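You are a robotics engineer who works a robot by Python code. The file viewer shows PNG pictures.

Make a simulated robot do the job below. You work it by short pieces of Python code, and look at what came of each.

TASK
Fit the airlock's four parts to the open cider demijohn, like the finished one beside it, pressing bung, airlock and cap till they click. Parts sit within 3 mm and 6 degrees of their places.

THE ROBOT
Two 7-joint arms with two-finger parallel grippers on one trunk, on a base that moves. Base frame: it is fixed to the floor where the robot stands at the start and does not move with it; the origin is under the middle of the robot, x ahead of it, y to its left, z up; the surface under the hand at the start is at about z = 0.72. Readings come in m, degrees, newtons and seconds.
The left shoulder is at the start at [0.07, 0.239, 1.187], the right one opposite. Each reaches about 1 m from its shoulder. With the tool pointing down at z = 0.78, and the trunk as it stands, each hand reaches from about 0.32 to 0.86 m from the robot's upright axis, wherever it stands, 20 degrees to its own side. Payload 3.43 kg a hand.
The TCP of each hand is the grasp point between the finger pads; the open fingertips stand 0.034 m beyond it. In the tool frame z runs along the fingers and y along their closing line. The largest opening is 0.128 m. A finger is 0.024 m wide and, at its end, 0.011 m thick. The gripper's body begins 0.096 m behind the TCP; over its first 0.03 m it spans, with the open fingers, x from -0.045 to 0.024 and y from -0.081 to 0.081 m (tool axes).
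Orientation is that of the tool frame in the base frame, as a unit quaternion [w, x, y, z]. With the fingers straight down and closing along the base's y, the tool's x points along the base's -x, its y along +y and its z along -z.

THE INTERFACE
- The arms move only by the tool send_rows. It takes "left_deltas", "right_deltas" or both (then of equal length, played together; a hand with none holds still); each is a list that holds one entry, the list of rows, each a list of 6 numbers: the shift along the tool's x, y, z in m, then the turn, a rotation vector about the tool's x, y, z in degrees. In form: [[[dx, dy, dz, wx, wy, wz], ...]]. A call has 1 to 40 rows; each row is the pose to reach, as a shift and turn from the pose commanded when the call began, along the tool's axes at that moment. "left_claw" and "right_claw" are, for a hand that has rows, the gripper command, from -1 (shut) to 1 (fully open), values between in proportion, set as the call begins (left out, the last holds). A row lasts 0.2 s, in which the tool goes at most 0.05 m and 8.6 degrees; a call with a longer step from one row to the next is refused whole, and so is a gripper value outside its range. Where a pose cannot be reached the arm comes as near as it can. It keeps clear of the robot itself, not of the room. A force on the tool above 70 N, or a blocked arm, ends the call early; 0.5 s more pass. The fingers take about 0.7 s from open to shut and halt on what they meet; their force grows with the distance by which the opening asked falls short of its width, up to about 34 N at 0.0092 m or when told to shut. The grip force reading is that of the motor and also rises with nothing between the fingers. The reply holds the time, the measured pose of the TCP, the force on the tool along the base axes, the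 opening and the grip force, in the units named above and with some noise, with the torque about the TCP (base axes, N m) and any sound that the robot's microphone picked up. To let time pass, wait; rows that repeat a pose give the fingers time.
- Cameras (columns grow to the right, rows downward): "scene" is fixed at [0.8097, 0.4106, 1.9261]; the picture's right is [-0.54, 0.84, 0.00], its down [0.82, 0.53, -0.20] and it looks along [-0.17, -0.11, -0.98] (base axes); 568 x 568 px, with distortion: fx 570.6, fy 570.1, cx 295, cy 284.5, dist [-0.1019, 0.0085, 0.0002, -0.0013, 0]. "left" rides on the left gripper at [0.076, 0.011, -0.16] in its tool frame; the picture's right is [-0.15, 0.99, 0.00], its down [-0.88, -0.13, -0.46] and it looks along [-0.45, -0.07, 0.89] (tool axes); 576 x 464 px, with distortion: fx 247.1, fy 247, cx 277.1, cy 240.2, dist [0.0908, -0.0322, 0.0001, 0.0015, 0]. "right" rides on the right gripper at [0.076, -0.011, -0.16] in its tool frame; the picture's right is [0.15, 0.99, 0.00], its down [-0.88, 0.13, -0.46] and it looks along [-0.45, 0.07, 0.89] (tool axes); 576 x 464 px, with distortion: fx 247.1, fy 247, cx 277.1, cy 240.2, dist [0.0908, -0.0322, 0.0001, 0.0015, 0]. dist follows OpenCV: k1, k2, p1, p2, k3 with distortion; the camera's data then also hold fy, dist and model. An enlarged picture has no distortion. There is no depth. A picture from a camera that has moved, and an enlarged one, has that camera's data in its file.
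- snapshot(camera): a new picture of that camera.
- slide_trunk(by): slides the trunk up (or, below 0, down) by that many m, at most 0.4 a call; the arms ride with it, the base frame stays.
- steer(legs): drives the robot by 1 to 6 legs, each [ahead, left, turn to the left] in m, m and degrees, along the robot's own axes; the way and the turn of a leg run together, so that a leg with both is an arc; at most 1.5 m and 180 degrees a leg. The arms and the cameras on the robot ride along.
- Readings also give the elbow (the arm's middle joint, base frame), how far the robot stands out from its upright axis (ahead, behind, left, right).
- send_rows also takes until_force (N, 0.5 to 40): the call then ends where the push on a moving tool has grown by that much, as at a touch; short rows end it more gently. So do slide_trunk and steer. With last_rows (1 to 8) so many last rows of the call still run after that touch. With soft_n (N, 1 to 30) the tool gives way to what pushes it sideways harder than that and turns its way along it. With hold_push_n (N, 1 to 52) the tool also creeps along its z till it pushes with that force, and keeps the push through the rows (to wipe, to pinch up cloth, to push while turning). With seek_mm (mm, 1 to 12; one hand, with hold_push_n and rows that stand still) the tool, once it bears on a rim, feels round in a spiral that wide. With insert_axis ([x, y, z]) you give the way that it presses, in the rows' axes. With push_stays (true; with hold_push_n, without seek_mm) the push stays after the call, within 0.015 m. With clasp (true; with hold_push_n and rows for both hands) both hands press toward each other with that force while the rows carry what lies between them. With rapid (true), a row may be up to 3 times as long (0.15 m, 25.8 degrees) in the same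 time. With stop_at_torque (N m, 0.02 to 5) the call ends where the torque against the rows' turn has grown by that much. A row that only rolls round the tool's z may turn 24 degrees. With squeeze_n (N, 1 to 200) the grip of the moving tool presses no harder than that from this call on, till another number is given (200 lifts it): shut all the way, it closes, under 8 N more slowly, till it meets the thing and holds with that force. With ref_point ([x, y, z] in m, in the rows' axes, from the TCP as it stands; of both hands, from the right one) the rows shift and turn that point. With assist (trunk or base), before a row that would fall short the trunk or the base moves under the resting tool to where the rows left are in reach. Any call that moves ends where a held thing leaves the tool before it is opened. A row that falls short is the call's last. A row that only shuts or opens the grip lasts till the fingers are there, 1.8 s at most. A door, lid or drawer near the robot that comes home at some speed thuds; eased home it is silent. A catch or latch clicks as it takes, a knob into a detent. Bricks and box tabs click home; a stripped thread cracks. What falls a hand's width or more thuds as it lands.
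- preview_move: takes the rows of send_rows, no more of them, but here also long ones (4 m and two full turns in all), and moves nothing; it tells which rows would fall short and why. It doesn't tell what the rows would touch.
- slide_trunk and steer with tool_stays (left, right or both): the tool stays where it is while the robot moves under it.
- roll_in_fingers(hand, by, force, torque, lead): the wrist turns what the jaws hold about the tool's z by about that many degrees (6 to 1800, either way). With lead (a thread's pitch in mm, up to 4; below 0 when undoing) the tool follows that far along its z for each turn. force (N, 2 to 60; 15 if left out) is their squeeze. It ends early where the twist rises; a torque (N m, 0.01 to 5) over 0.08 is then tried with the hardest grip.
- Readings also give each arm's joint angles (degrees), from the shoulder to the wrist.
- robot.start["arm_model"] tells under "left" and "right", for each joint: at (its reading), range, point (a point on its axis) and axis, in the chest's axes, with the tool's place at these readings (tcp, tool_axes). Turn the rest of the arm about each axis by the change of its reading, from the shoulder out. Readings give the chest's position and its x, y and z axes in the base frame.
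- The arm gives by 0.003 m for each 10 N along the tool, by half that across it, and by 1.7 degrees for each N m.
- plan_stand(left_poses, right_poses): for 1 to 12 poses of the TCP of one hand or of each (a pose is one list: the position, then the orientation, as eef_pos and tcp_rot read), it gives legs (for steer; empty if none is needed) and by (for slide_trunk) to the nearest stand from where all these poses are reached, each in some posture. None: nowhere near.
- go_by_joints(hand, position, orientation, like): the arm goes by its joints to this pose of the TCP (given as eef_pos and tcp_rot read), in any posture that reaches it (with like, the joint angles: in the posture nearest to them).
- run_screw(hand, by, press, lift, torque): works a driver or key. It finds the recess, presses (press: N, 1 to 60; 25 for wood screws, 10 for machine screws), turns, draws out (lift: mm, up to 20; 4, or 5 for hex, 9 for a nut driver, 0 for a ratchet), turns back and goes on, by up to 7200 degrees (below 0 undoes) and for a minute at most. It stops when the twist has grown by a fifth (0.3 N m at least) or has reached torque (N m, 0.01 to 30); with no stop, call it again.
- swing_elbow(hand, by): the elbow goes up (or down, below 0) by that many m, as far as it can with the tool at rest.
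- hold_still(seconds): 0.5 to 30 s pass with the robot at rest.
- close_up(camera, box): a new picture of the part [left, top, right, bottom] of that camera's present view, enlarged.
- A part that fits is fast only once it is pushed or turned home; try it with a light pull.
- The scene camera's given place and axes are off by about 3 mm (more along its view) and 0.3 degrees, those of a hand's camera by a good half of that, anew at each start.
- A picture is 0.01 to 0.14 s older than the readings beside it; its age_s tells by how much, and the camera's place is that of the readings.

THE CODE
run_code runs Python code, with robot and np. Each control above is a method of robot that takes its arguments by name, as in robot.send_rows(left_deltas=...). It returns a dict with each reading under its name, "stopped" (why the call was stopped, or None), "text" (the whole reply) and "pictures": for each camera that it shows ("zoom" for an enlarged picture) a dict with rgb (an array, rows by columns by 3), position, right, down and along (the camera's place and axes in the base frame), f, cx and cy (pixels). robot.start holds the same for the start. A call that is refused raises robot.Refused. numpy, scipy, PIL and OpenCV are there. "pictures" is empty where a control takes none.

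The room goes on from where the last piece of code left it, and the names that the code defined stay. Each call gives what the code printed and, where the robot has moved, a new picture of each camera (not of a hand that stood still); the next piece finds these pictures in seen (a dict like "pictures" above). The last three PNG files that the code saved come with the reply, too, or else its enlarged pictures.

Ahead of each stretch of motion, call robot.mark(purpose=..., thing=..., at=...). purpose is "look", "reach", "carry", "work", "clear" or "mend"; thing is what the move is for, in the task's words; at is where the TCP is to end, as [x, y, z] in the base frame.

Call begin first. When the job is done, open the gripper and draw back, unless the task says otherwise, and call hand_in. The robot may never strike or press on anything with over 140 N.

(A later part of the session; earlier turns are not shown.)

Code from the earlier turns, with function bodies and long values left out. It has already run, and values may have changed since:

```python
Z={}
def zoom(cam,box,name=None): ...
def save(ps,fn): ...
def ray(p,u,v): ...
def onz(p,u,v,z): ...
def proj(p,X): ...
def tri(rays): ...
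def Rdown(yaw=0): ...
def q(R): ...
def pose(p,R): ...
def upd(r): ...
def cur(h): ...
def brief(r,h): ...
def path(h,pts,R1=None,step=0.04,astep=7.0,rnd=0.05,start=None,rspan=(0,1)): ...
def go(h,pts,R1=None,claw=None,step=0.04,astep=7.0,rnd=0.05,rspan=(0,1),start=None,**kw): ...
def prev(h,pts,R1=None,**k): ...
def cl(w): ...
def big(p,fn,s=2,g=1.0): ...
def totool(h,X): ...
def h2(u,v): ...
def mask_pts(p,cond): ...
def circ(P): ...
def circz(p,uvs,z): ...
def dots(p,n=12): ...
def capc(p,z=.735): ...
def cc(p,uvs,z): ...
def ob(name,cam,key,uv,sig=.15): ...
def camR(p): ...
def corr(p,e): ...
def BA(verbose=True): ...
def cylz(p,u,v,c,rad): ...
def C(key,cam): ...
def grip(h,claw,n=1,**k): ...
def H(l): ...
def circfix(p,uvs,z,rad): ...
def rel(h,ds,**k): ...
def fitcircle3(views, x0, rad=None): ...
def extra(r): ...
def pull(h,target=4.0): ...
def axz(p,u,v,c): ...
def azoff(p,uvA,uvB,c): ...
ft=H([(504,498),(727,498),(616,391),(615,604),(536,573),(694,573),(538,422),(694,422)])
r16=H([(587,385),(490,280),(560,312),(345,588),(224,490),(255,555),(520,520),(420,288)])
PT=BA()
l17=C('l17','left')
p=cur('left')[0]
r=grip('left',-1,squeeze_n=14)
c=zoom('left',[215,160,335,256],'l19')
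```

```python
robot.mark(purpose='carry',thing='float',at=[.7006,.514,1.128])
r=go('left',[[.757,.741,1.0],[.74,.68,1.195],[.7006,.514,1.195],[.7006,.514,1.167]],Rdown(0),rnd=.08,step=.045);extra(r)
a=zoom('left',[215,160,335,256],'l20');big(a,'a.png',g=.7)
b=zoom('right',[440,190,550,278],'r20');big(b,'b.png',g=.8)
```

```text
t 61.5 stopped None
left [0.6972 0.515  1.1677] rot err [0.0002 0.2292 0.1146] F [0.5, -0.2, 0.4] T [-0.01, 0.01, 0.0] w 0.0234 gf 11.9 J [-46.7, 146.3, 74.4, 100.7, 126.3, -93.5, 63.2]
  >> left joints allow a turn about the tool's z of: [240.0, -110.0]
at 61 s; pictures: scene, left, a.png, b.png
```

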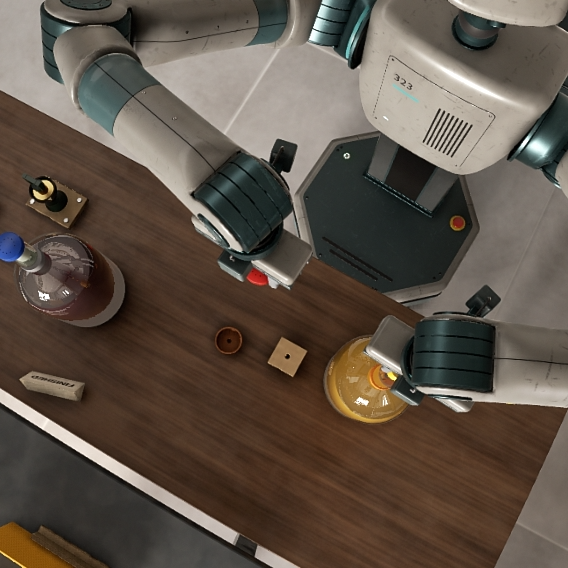

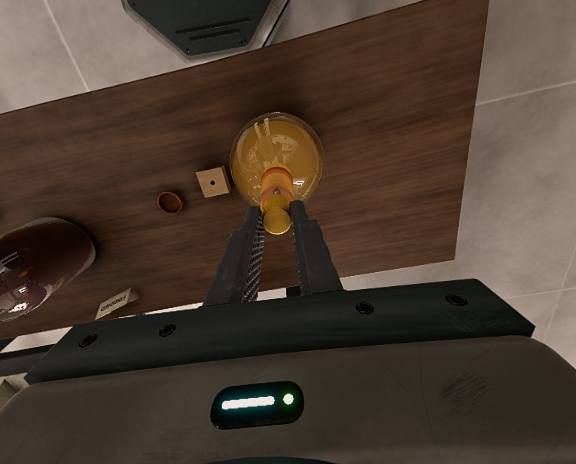

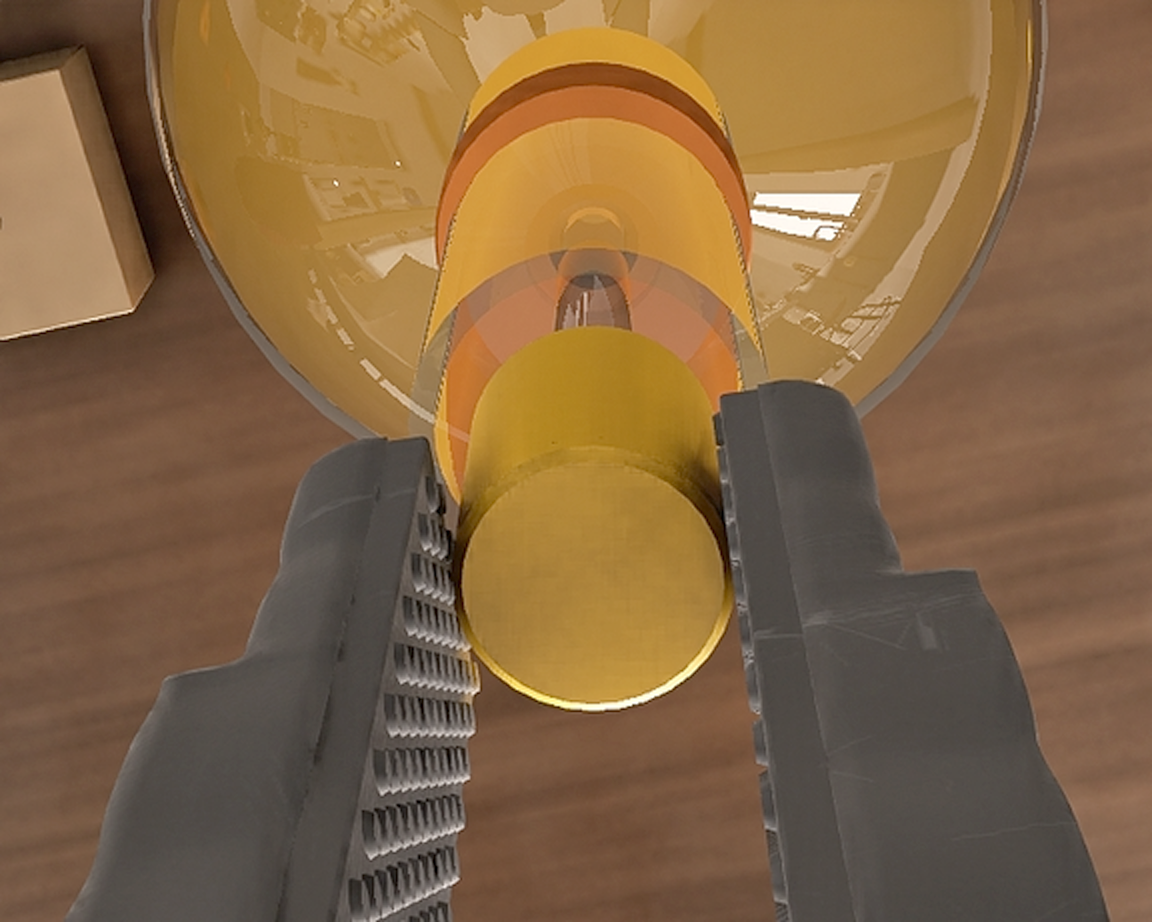

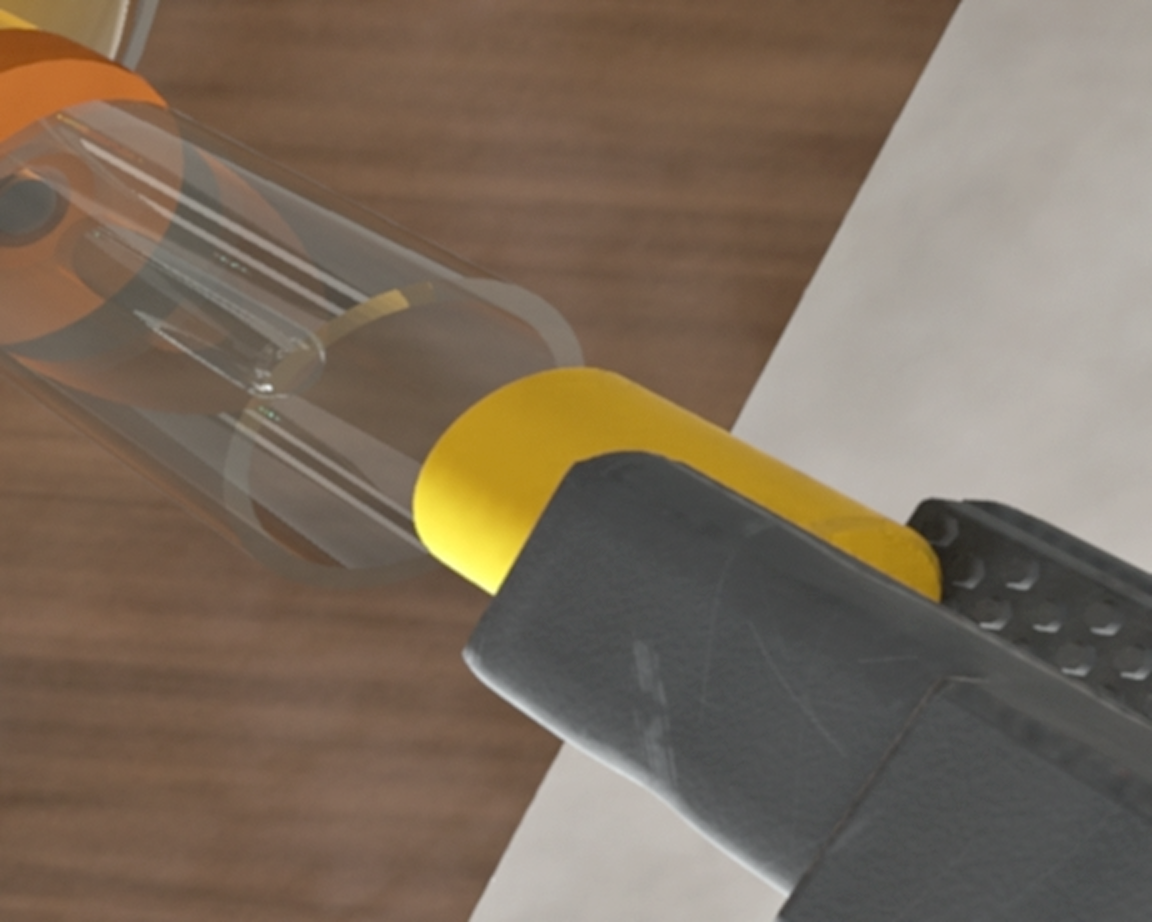

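```python
l20=C('l20','left');r20=C('r20','right')
fl=H([(595,325),(535,341),(485,390),(655,340),(700,385)]);fr=H([(413,505),(430,452),(480,402),(530,376),(575,367),(420,538)])
rl=H([(593,249),(520,263),(460,300),(425,348),(670,266),(725,303),(755,345)]);rr_=H([(583,362),(490,280),(560,312),(345,588),(224,490),(255,555),(420,288),(420,572)])
F=fitcircle3([(l20,fl),(r20,fr)],[.7,.514,1.107,.012],rad=.012);Rm=fitcircle3([(l20,rl),(r20,rr_)],[.7,.514,1.092,.019],rad=.019)
print(F,Rm,Rm[0]-F[0])
print('float top',circz(l20,H([(463,583),(724,583),(594,460),(594,705)]),F[0][2]+.0345))
```

```text
(array([0.6964, 0.5155, 1.1077]), np.float64(0.0842783811064599)) (array([0.7   , 0.5146, 1.0917]), np.float64(0.176847623381195)) [ 0.0036 -0.0009 -0.016 ]
float top (array([0.6965, 0.5155]), np.float64(0.011004942109272355), np.float64(7.210602418596722e-05))
at 61 s; pictures: none, as the robot has not moved
```

```python
r=rel('left',[[.003,-.0009,-.008],[.003,-.0009,-.026]],step=.012,rnd=.004,until_force=3);extra(r)
a=zoom('left',[215,160,335,256],'l21');big(a,'a.png',g=.7)
b=zoom('right',[440,190,550,278],'r21');big(b,'b.png',g=.8);print(a['position']-Z['l20']['position'])
```

```text
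t 63.1 stopped None
left [0.7032 0.5137 1.1404] rot err [0.0002 0.2292 0.1146] F [-0.3, -0.2, 0.2] T [0.03, 0.0, -0.01] w 0.0234 gf 11.3 J [-48.2, 146.1, 72.7, 102.8, 124.6, -90.5, 63.8]
  >> left joints allow a turn about the tool's z of: [240.0, -110.0]
[ 0.0051 -0.0026 -0.0264]
at 63 s; pictures: scene, left, a.png, b.png
```

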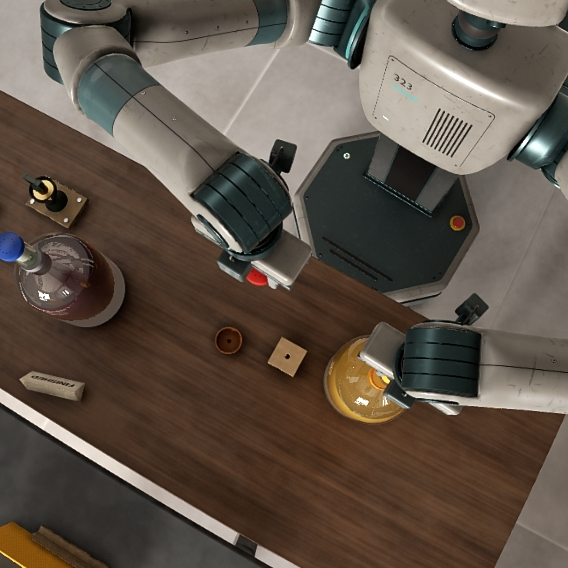

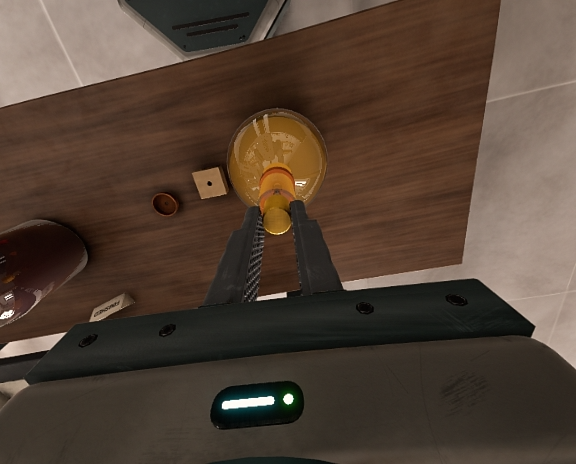

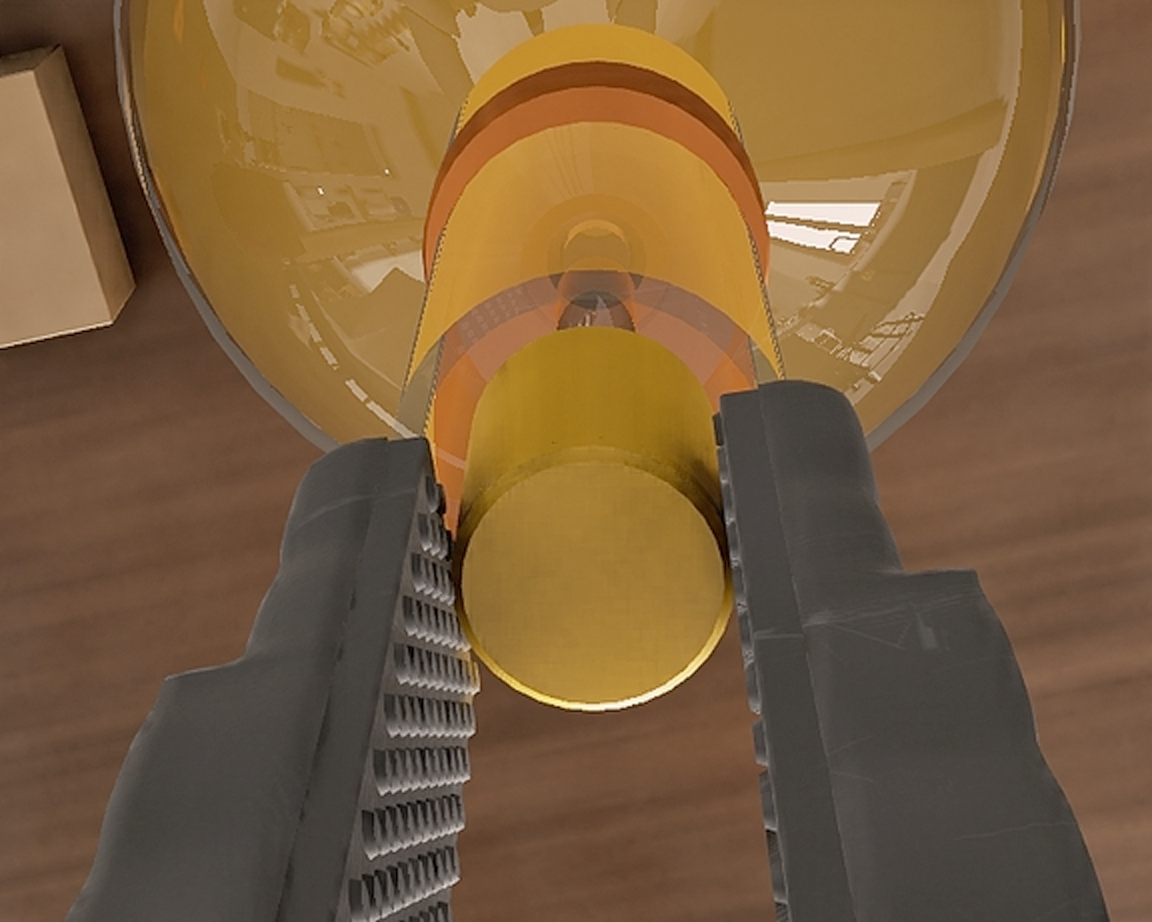

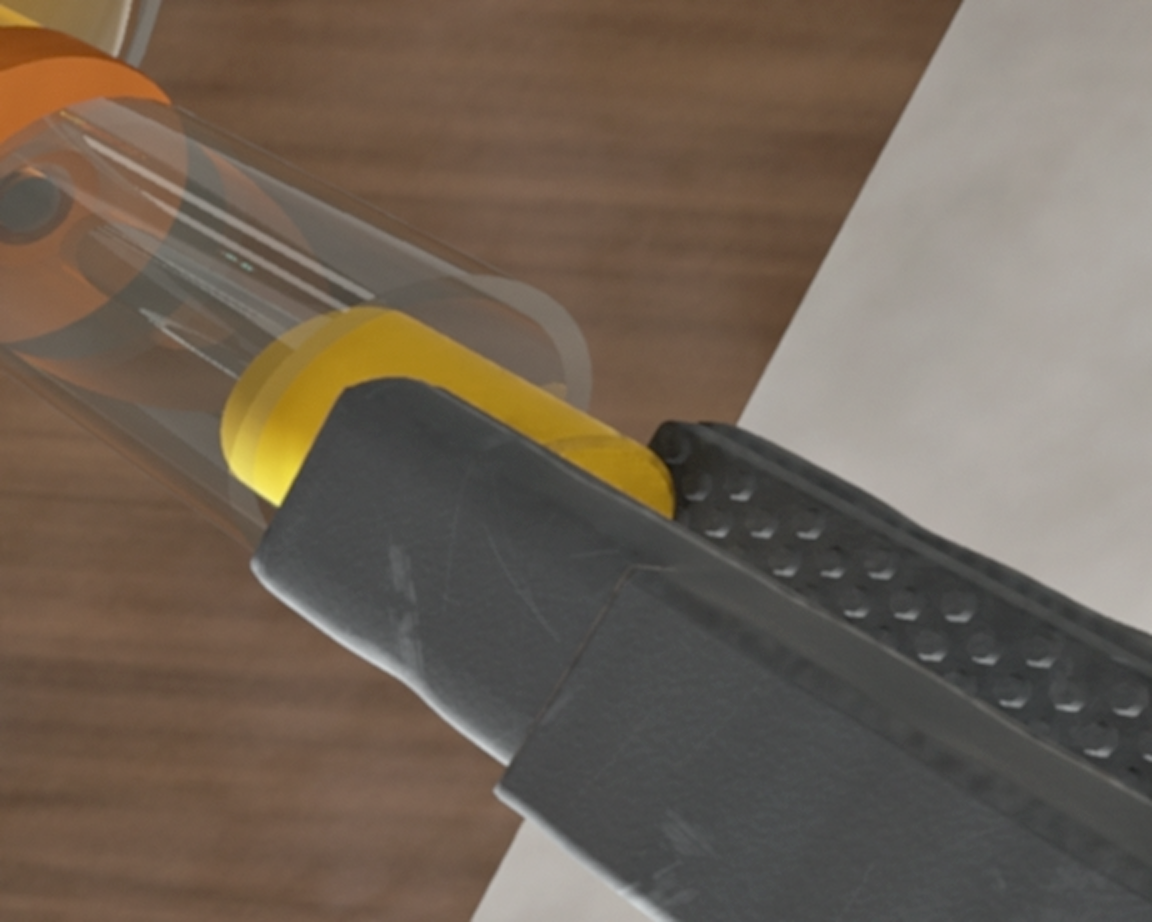

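```python
l21=C('l21','left');r21=C('r21','right')
fr=H([(220,435),(235,388),(280,341),(330,314),(375,307),(228,468)])
rl=H([(597,269),(520,283),(455,322),(413,377),(680,288),(735,325),(780,380)]);rr_=H([(591,385),(490,276),(560,305),(583,340),(420,285),(228,490),(250,540)])
F=fitcircle3([(l21,fl),(r21,fr)],[.7,.514,1.08,.012],rad=.012);Rm=fitcircle3([(l21,rl),(r21,rr_)],[.7,.514,1.092,.019],rad=.019)
print(F,Rm,Rm[0]-F[0])
```

```text
(array([0.702 , 0.5137, 1.08  ]), np.float64(0.15922785534851466)) (array([0.7004, 0.5139, 1.0916]), np.float64(0.17414697799378362)) [-0.0015  0.0003  0.0117]
at 63 s; pictures: none, as the robot has not moved
```

```python
r=rel('left',[[-.0014,.0003,-.005],[-.0014,.0003,-.0128]],step=.008,rnd=.002,until_force=2.5);extra(r)
a=zoom('left',[215,160,335,256],'l22');big(a,'a.png',g=.7)
b=zoom('right',[425,180,505,244],'r22');big(b,'b.png',g=.8);print(a['position']-Z['l21']['position'])
```

```text
t 64.3 stopped None
left [0.7006 0.513  1.1292] rot err [0.0002 0.2292 0.1146] F [-0.7, 0.8, -0.2] T [-0.02, 0.01, 0.02] w 0.0234 gf 11.8 J [-49.3, 145.6, 73.0, 104.4, 123.6, -89.6, 64.8]
  >> left joints allow a turn about the tool's z of: [240.0, -110.0]
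[-0.0014  0.0023 -0.0132]
at 64 s; pictures: scene, left, a.png, b.png
```

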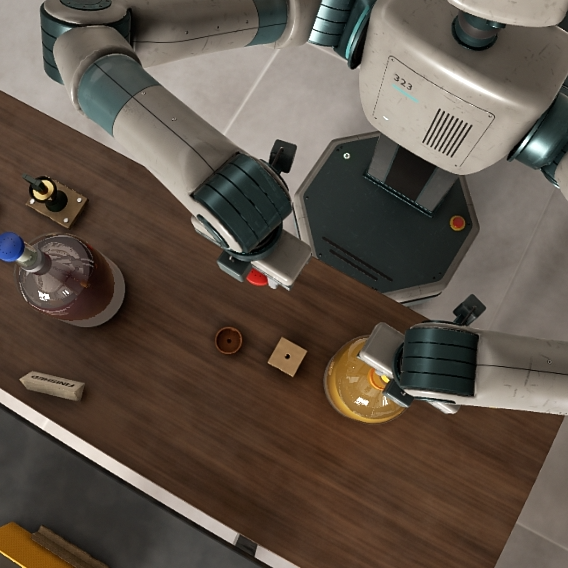

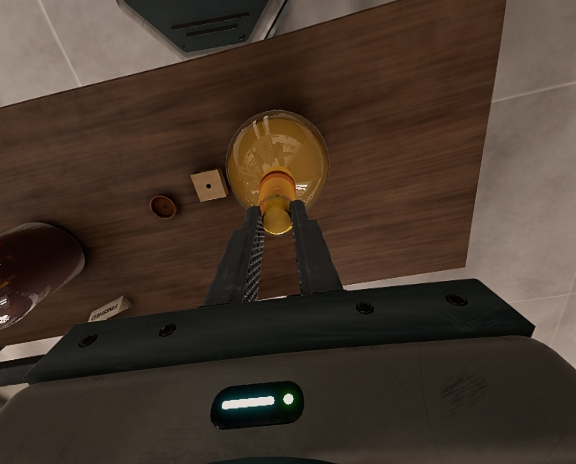

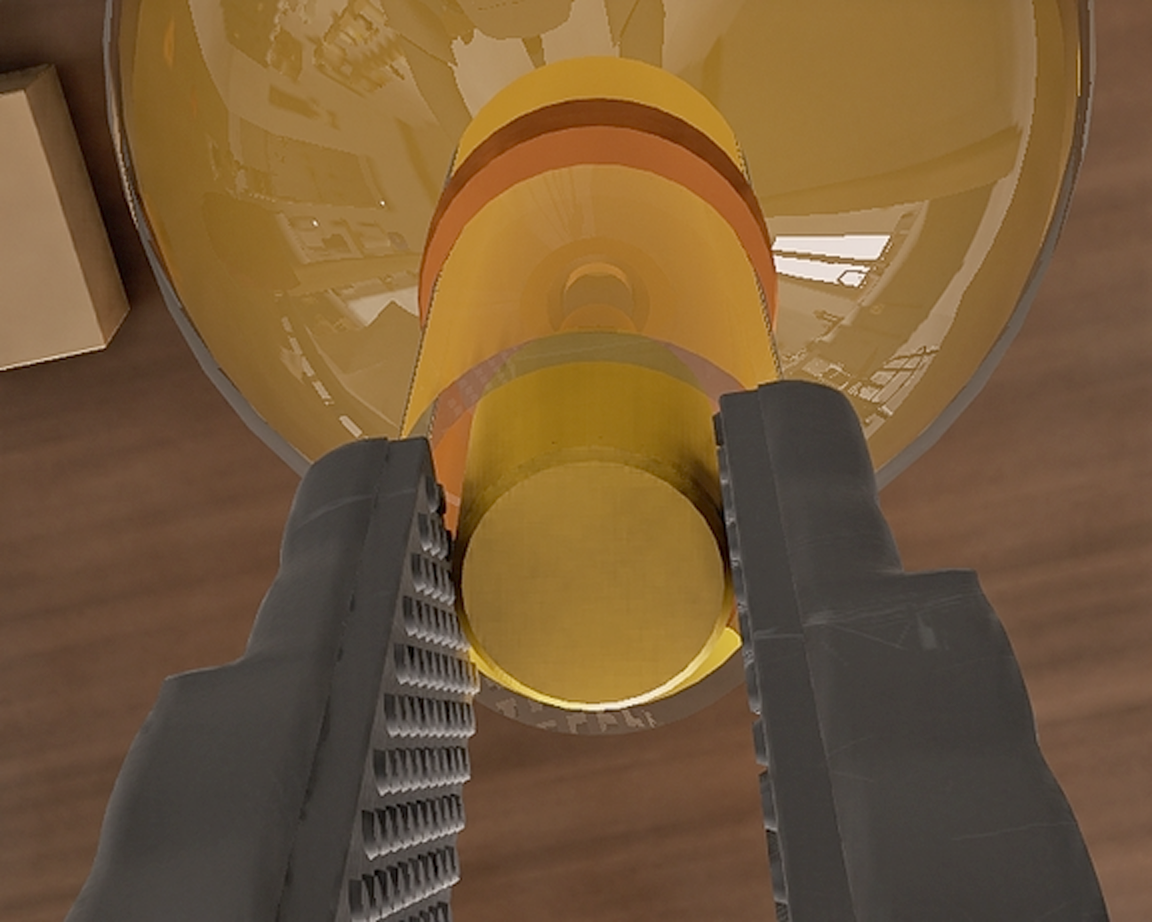

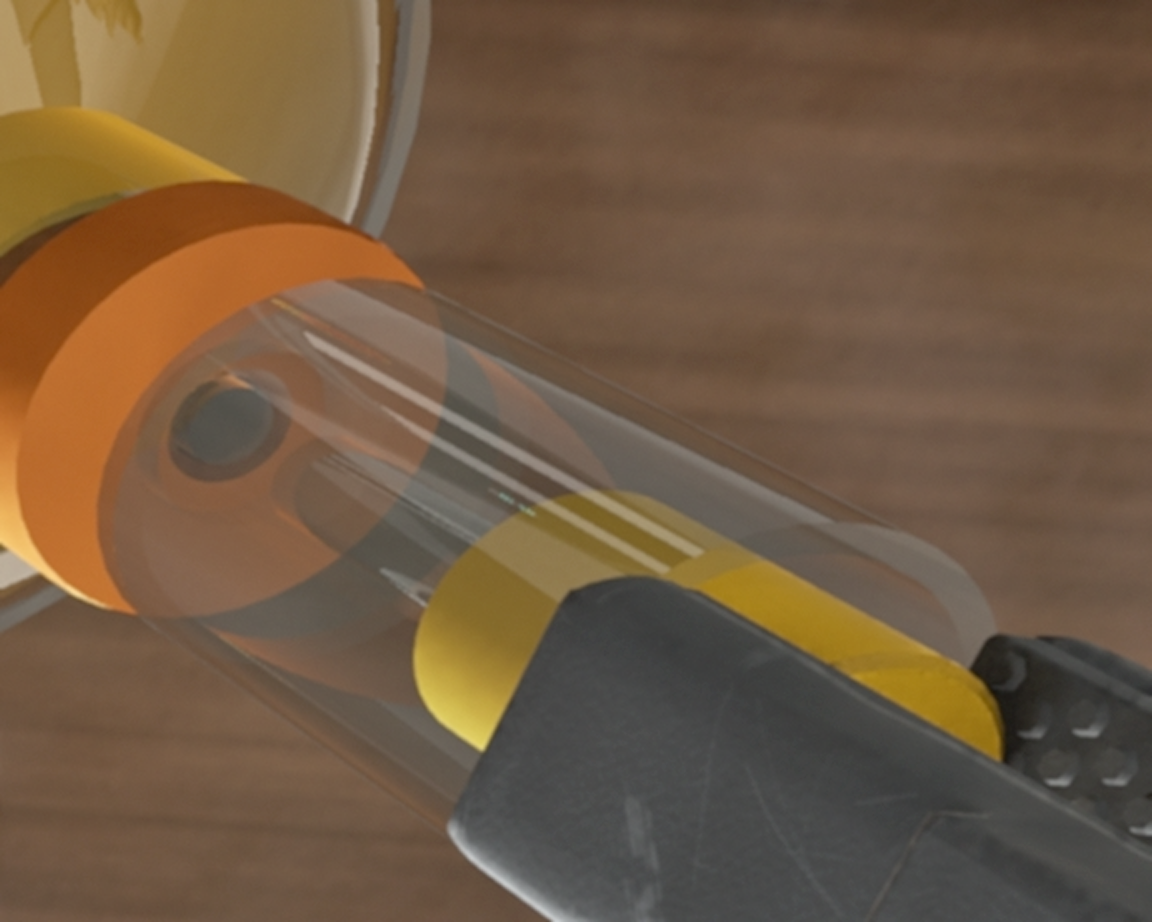

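```python
l22=C('l22','left');r22=C('r22','right')
fr=H([(413,655),(430,597),(480,541),(545,503),(610,490),(425,705)])
rl=H([(597,331),(520,345),(460,378),(420,415),(680,346),(735,380),(597,735),(510,718),(690,714)]);rr_=H([(860,521),(930,542),(980,592),(995,630),(780,530),(710,553)])
F=fitcircle3([(l22,fl),(r22,fr)],[.7,.514,1.07,.012],rad=.012);Rm=fitcircle3([(l22,rl),(r22,rr_)],[.7,.514,1.092,.019],rad=.019)
print(F,Rm,Rm[0]-F[0])
if np.linalg.norm((Rm[0]-F[0])[:2])<.001:
    robot.mark(purpose='clear',thing='float',at=[.7006,.513,1.129])
    r=grip('left',cl(.032));extra(r)
    a=zoom('left',[215,160,335,256],'l23');big(a,'a.png',g=.7)
    b=zoom('right',[425,180,505,244],'r23');big(b,'b.png',g=.8)
```

```text
(array([0.7007, 0.5152, 1.0657]), np.float64(0.2494554196223298)) (array([0.701 , 0.5152, 1.0905]), np.float64(0.32469923347830365)) [0.0003 0.     0.0248]
t 65.0 stopped None
left [0.7003 0.5135 1.1293] rot err [ 0.2292 -0.1146 -0.0002] F [0.1, 0.3, -0.9] T [-0.02, 0.03, -0.01] w 0.0325 gf 0.1 J [-49.1, 145.5, 72.9, 104.7, 123.2, -89.5, 65.0]
  >> left_mean force: [-0.16, 0.04, 0.17]
  >> right_mean force: [-0.06, -0.13, -0.1]
  >> left joints allow a turn about the tool's z of: [240.0, -110.0]
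at 65 s; pictures: scene, left, a.png, b.png
```

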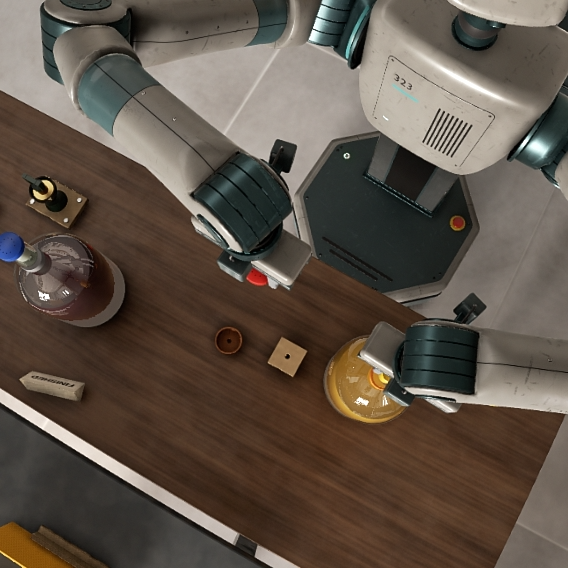

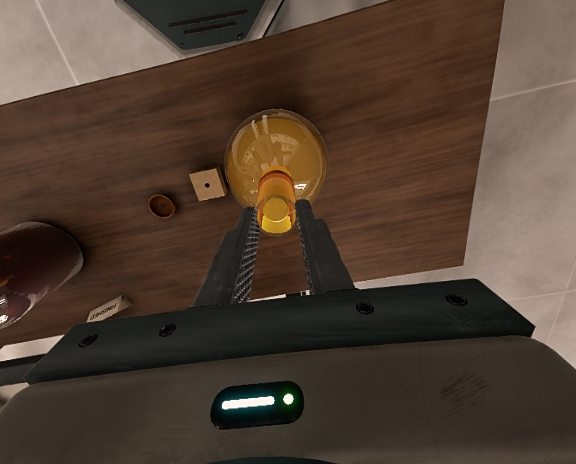

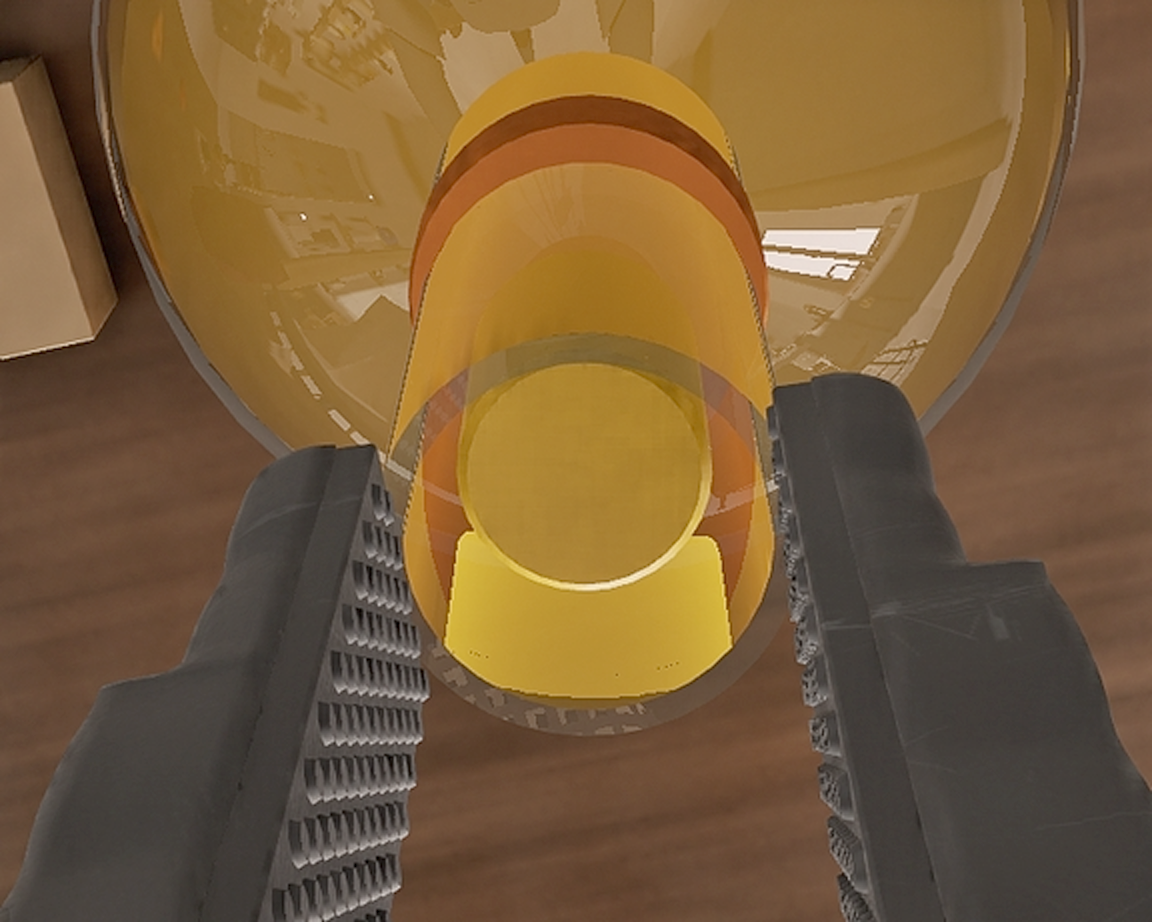

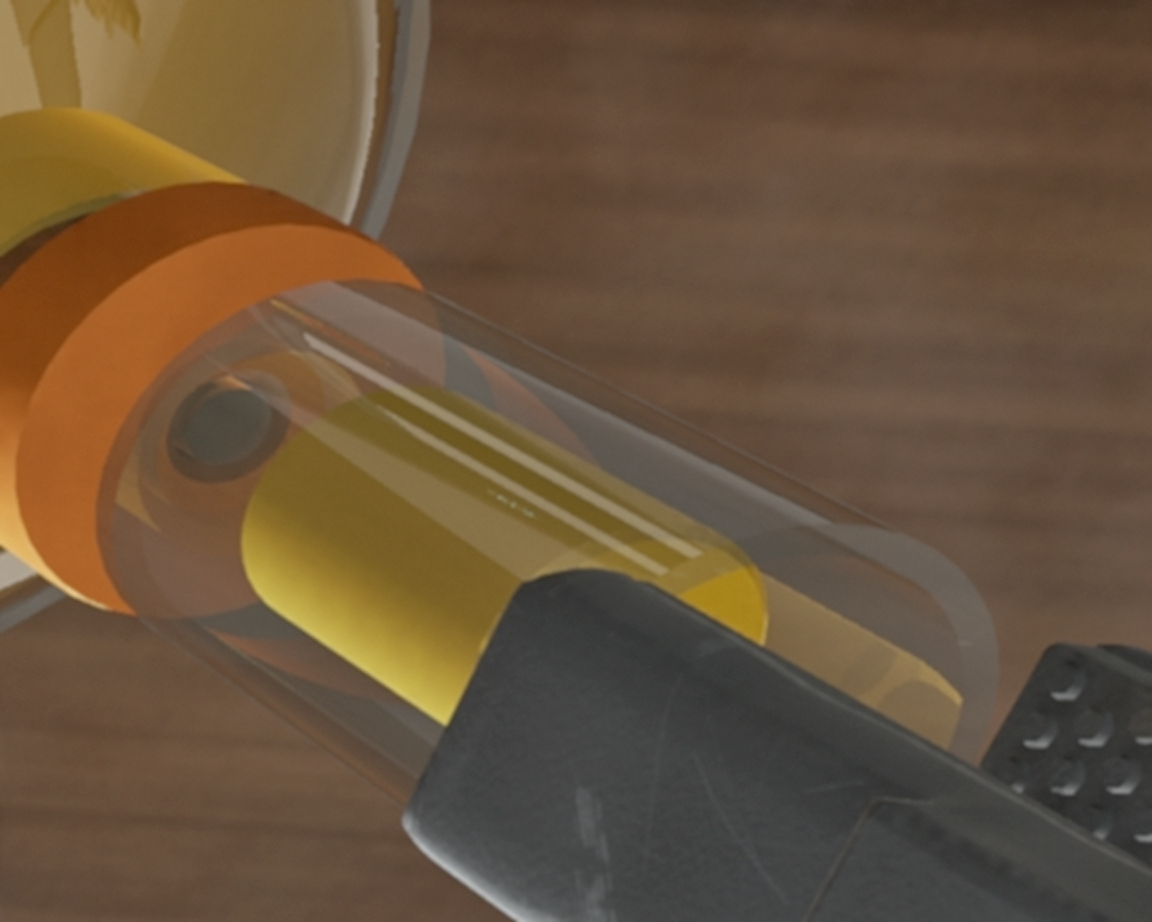

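```python
l23=C('l23','left');r23=C('r23','right')
Fb=fitcircle3([(l23,H([(586,236),(530,251),(490,288),(645,253),(685,292)])),(r23,H([(241,540),(257,485),(300,433),(360,399),(415,387),(255,592)]))],[.7,.514,1.04,.012],rad=.012)
Ft=fitcircle3([(l23,H([(468,474),(701,474),(585,584),(502,551),(667,551),(585,363)])),(r23,H([(720,555),(755,580),(766,620),(660,552),(600,570)]))],[.7,.514,1.075,.011],rad=.011)
Rm=fitcircle3([(l23,H([(587,333),(510,347),(440,388),(400,435),(680,353),(740,397),(587,736),(500,718),(690,710)])),(r23,H([(860,523),(930,544),(980,594),(997,670),(780,532),(710,555)]))],[.7,.514,1.09,.019],rad=.019)
Bg=fitcircle3([(l23,H([(588,123),(510,141),(440,203),(413,280),(670,143),(735,200),(764,285)])),(r23,H([(16,465),(50,370),(140,277),(295,224),(380,243),(60,585)]))],[.7,.514,1.017,.02],rad=.0207)
print('float bottom',Fb,'\ntop',Ft,'\nrim',Rm,'\nbung',Bg)
rf=C('r16_fin','right');ff=C('fin4','scene')
FB=fitcircle3([(rf,H([(626,540),(590,440),(500,340),(400,285),(290,266),(200,288),(600,613),(520,653)])),(ff,[(435,275),(410,190),(395,365),(270,434),(340,412),(200,416)])],[.857,-.08,1.017,.02],rad=.0207)
FF=fitcircle3([(rf,H([(298,645),(280,582),(215,522),(140,488),(80,480)])),(ff,[(290,230),(275,185),(270,290),(190,330),(235,319),(140,318)])],[.857,-.08,1.04,.02],rad=.012)
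print('finished bung',FB,'float bottom',FF,FF[0]-FB[0],'ours',Fb[0]-Bg[0])
robot.mark(purpose='clear',thing='float',at=[.68,.76,1.2])
p0=cur('left')[0]
r=go('left',[[p0[0],p0[1],1.185],[.68,.76,1.2]],Rdown(0),rnd=.04,step=.045);extra(r)
a=zoom('left',[50,180,150,260],'l24');b=zoom('right',[415,175,515,255],'r24');s=zoom('scene',[355,345,419,409],'s_float')
save([a,b,s],'a.png')
```

```text
float bottom (array([0.6995, 0.5153, 1.0392]), np.float64(0.40358920858271885)) 
top (array([0.7002, 0.515 , 1.0757]), np.float64(0.18657356279403842)) 
rim (array([0.7007, 0.515 , 1.0903]), np.float64(0.19147943094080486)) 
bung (array([0.7008, 0.5152, 1.016 ]), np.float64(0.28605429877869376))
finished bung (array([ 0.8536, -0.0802,  1.0194]), np.float64(0.3059651453511917)) float bottom (array([ 0.8539, -0.0799,  1.0428]), np.float64(0.18995945837265277)) [0.0003 0.0002 0.0234] ours [-0.0012  0.0001  0.0231]
t 67.9 stopped None
left [0.6813 0.7593 1.1979] rot err [-0.2292 -0.1146  0.0002] F [0.0, 0.7, -0.1] T [0.0, -0.01, 0.0] w 0.0325 gf 0.0 J [-30.4, 125.8, 54.7, 96.0, 123.0, -102.7, 35.0]
  >> left joints allow a turn about the tool's z of: [210.0, -150.0]
at 68 s; pictures: scene, left, a.png
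```

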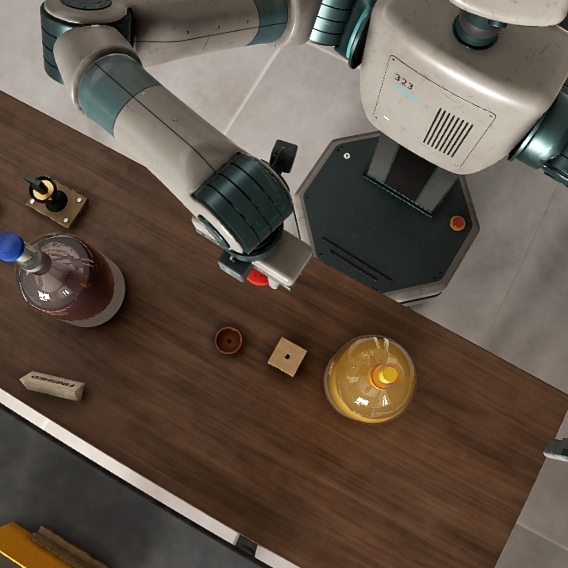

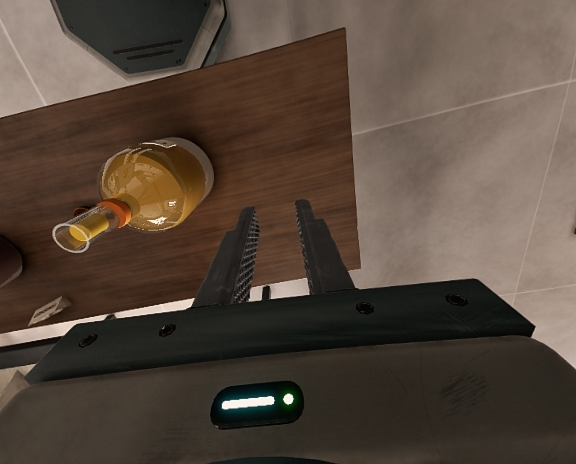

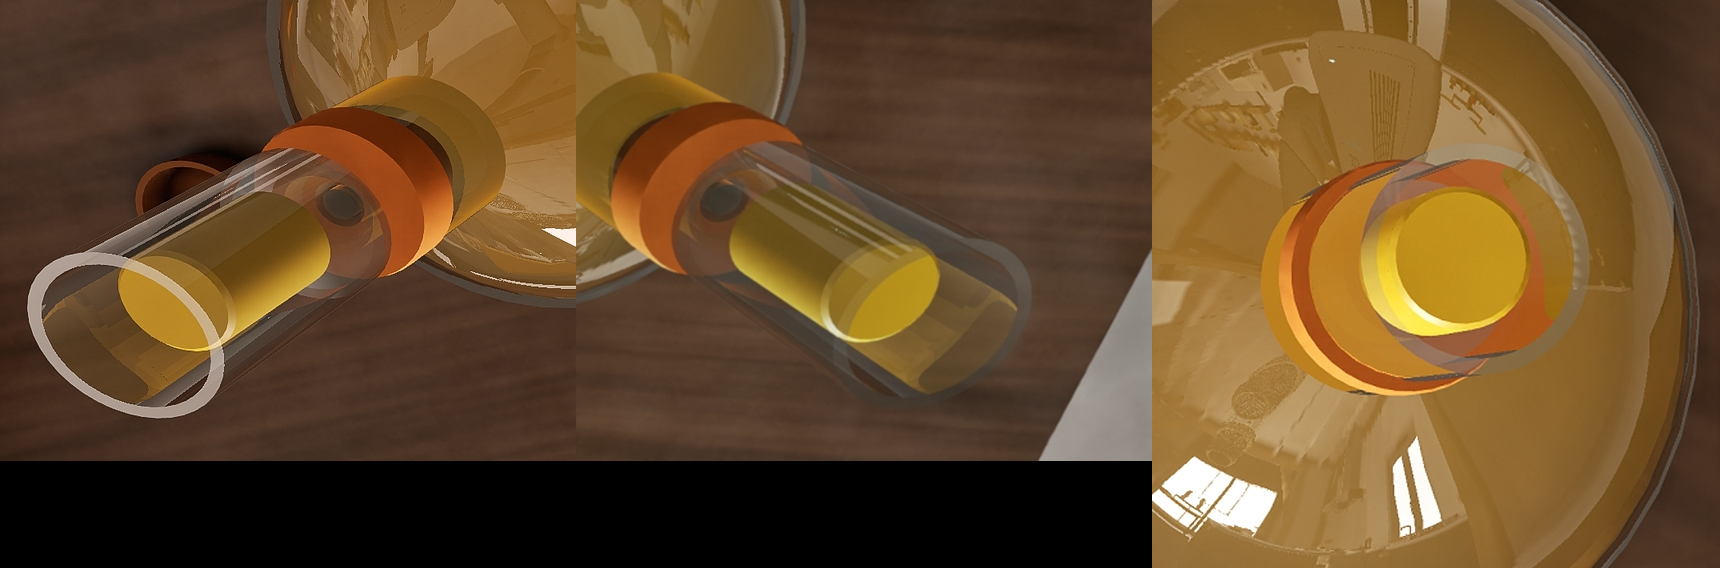

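```python
robot.mark(purpose='carry',thing='cap',at=[.7015,.5143,1.12])
r=go('right',[[.7005,.5143,1.175],[.7005,.5143,1.136]],Rdown(0),rnd=.05,step=.04);extra(r)
a=zoom('right',[225,165,335,253],'r25');big(a,'a.png',g=.8)
b=zoom('left',[15,200,115,280],'l25');big(b,'b.png',g=.7)
```

```text
t 70.3 stopped None
right [0.6987 0.5144 1.136 ] rot err [-0.0018 -0.4584  0.4584] F [0.4, -1.0, 0.6] T [-0.01, 0.01, -0.05] w 0.0434 gf 33.8 J [119.6, -5.8, -89.9, 73.0, -61.5, 95.4, -100.2]
  >> right joints allow a turn about the tool's z of: [220.0, -70.0]
at 70 s; pictures: scene, right, a.png, b.png
```

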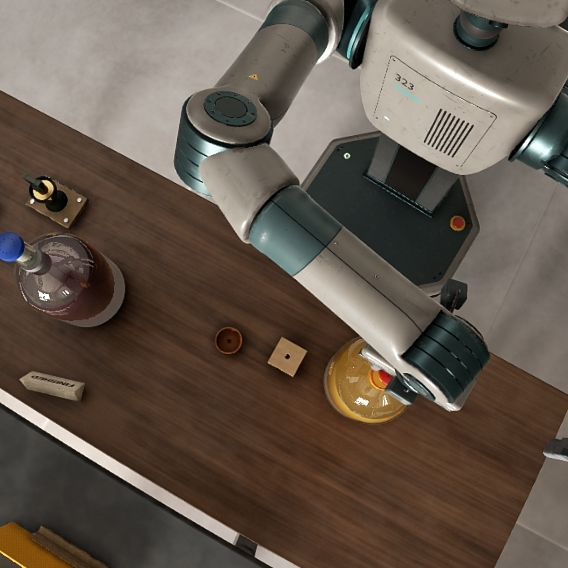

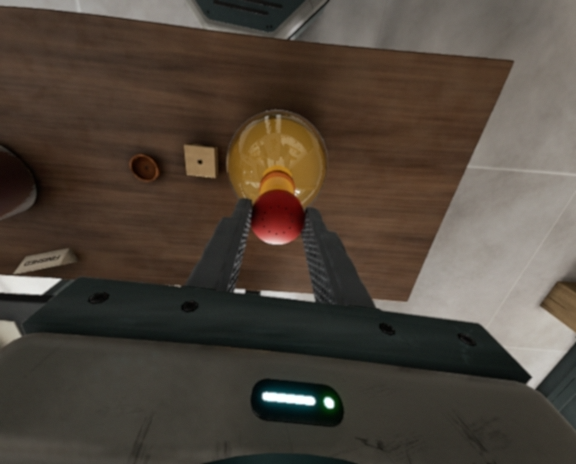

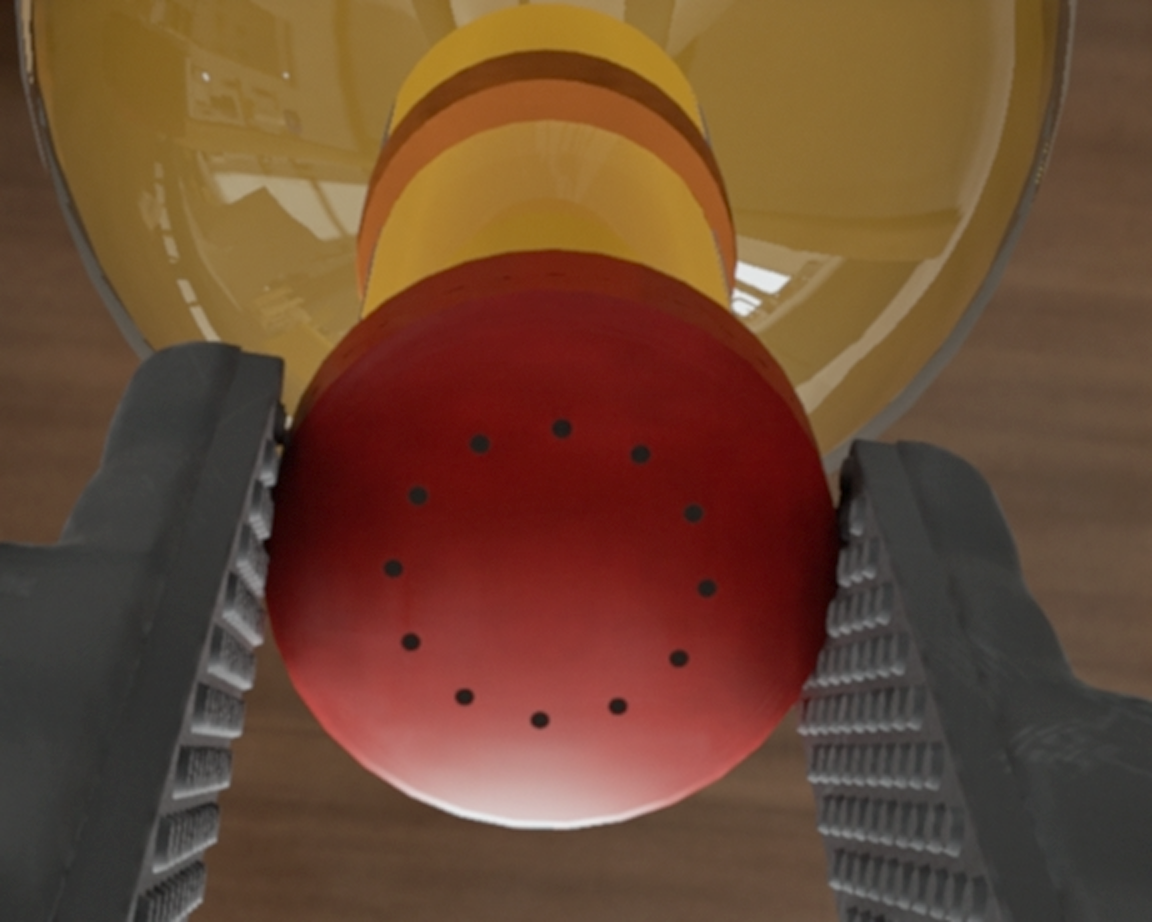

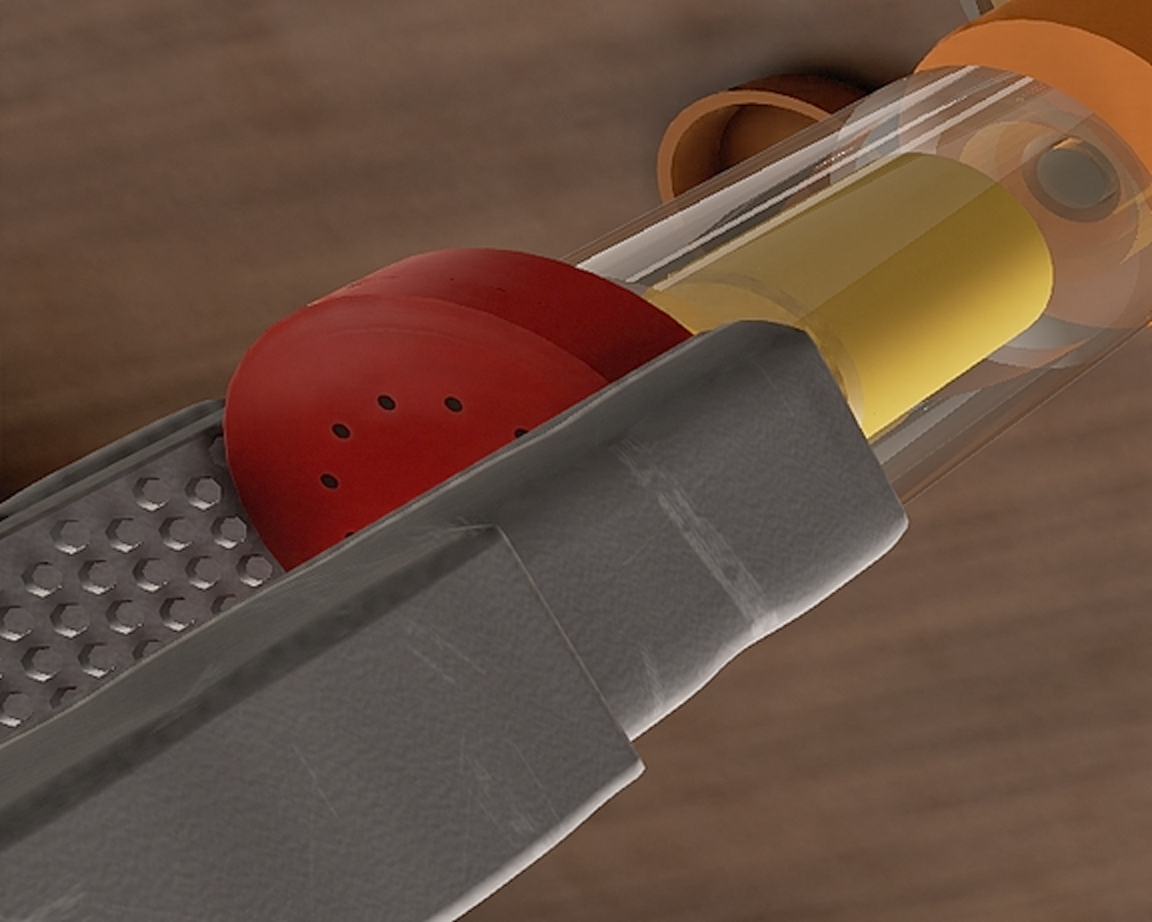

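```python
b2=zoom('left',[50,180,150,260],'l25b');big(b2,'b.png',g=.7)
r25=C('r25','right');l25=C('l25','left');l25b=C('l25b','left');l24=C('l24','left')
cd=H([(561,428),(640,454),(693,513),(707,588),(679,659),(618,706),(540,720),(464,697),(410,642),(393,568),(418,495),(480,443)])
ld=H([(387,402),(453,404),(341,431),(329,481)])
print('dots',fitcircle3([(r25,cd),(l25,ld)],[.7,.514,1.11,.012]))
cbR=H([(551,250),(450,267),(365,315),(310,385),(650,268),(735,318),(795,395)])
cbL=H([(400,262),(475,248),(560,261),(630,291),(692,334)])
print('cap low',fitcircle3([(r25,cbR),(l25,cbL)],[.7,.514,1.10,.022],rad=.0222))
chR=H([(548,120),(470,138),(410,186),(372,255),(625,138),(685,187),(720,250)])
chL=H([(915,73),(970,66),(1040,82),(1100,120),(1140,170)])
print('chamber low',fitcircle3([(r25,chR),(l25,chL)],[.7,.514,1.03,.019],rad=.019))
bgR=H([(548,79),(470,95),(400,146),(358,250),(630,97),(695,150),(736,255)])
bgL=H([(918,68),(950,37),(1020,20),(1090,31),(1150,61)])
print('bung',fitcircle3([(r25,bgR),(l25,bgL)],[.7,.514,1.017,.02],rad=.0207))
print('rim L24',circz(l24,[(27,305),(40,270),(85,253),(160,276),(210,325),(224,370),(205,405),(165,418),(90,393),(45,350)],1.091))
```

```text
dots (array([0.6976, 0.5142, 1.1119, 0.0122]), np.float64(0.28045352370206866))
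cap low (array([0.6978, 0.5142, 1.099 ]), np.float64(0.3313549954271217))
chamber low (array([0.7008, 0.5148, 1.0297]), np.float64(0.3825865056655427))
bung (array([0.7009, 0.5149, 1.0168]), np.float64(0.29664936693813443))
rim L24 (array([0.7004, 0.5146]), np.float64(0.01865407109387394), np.float64(0.00044148939644512677))
at 70 s; pictures: b.png
```

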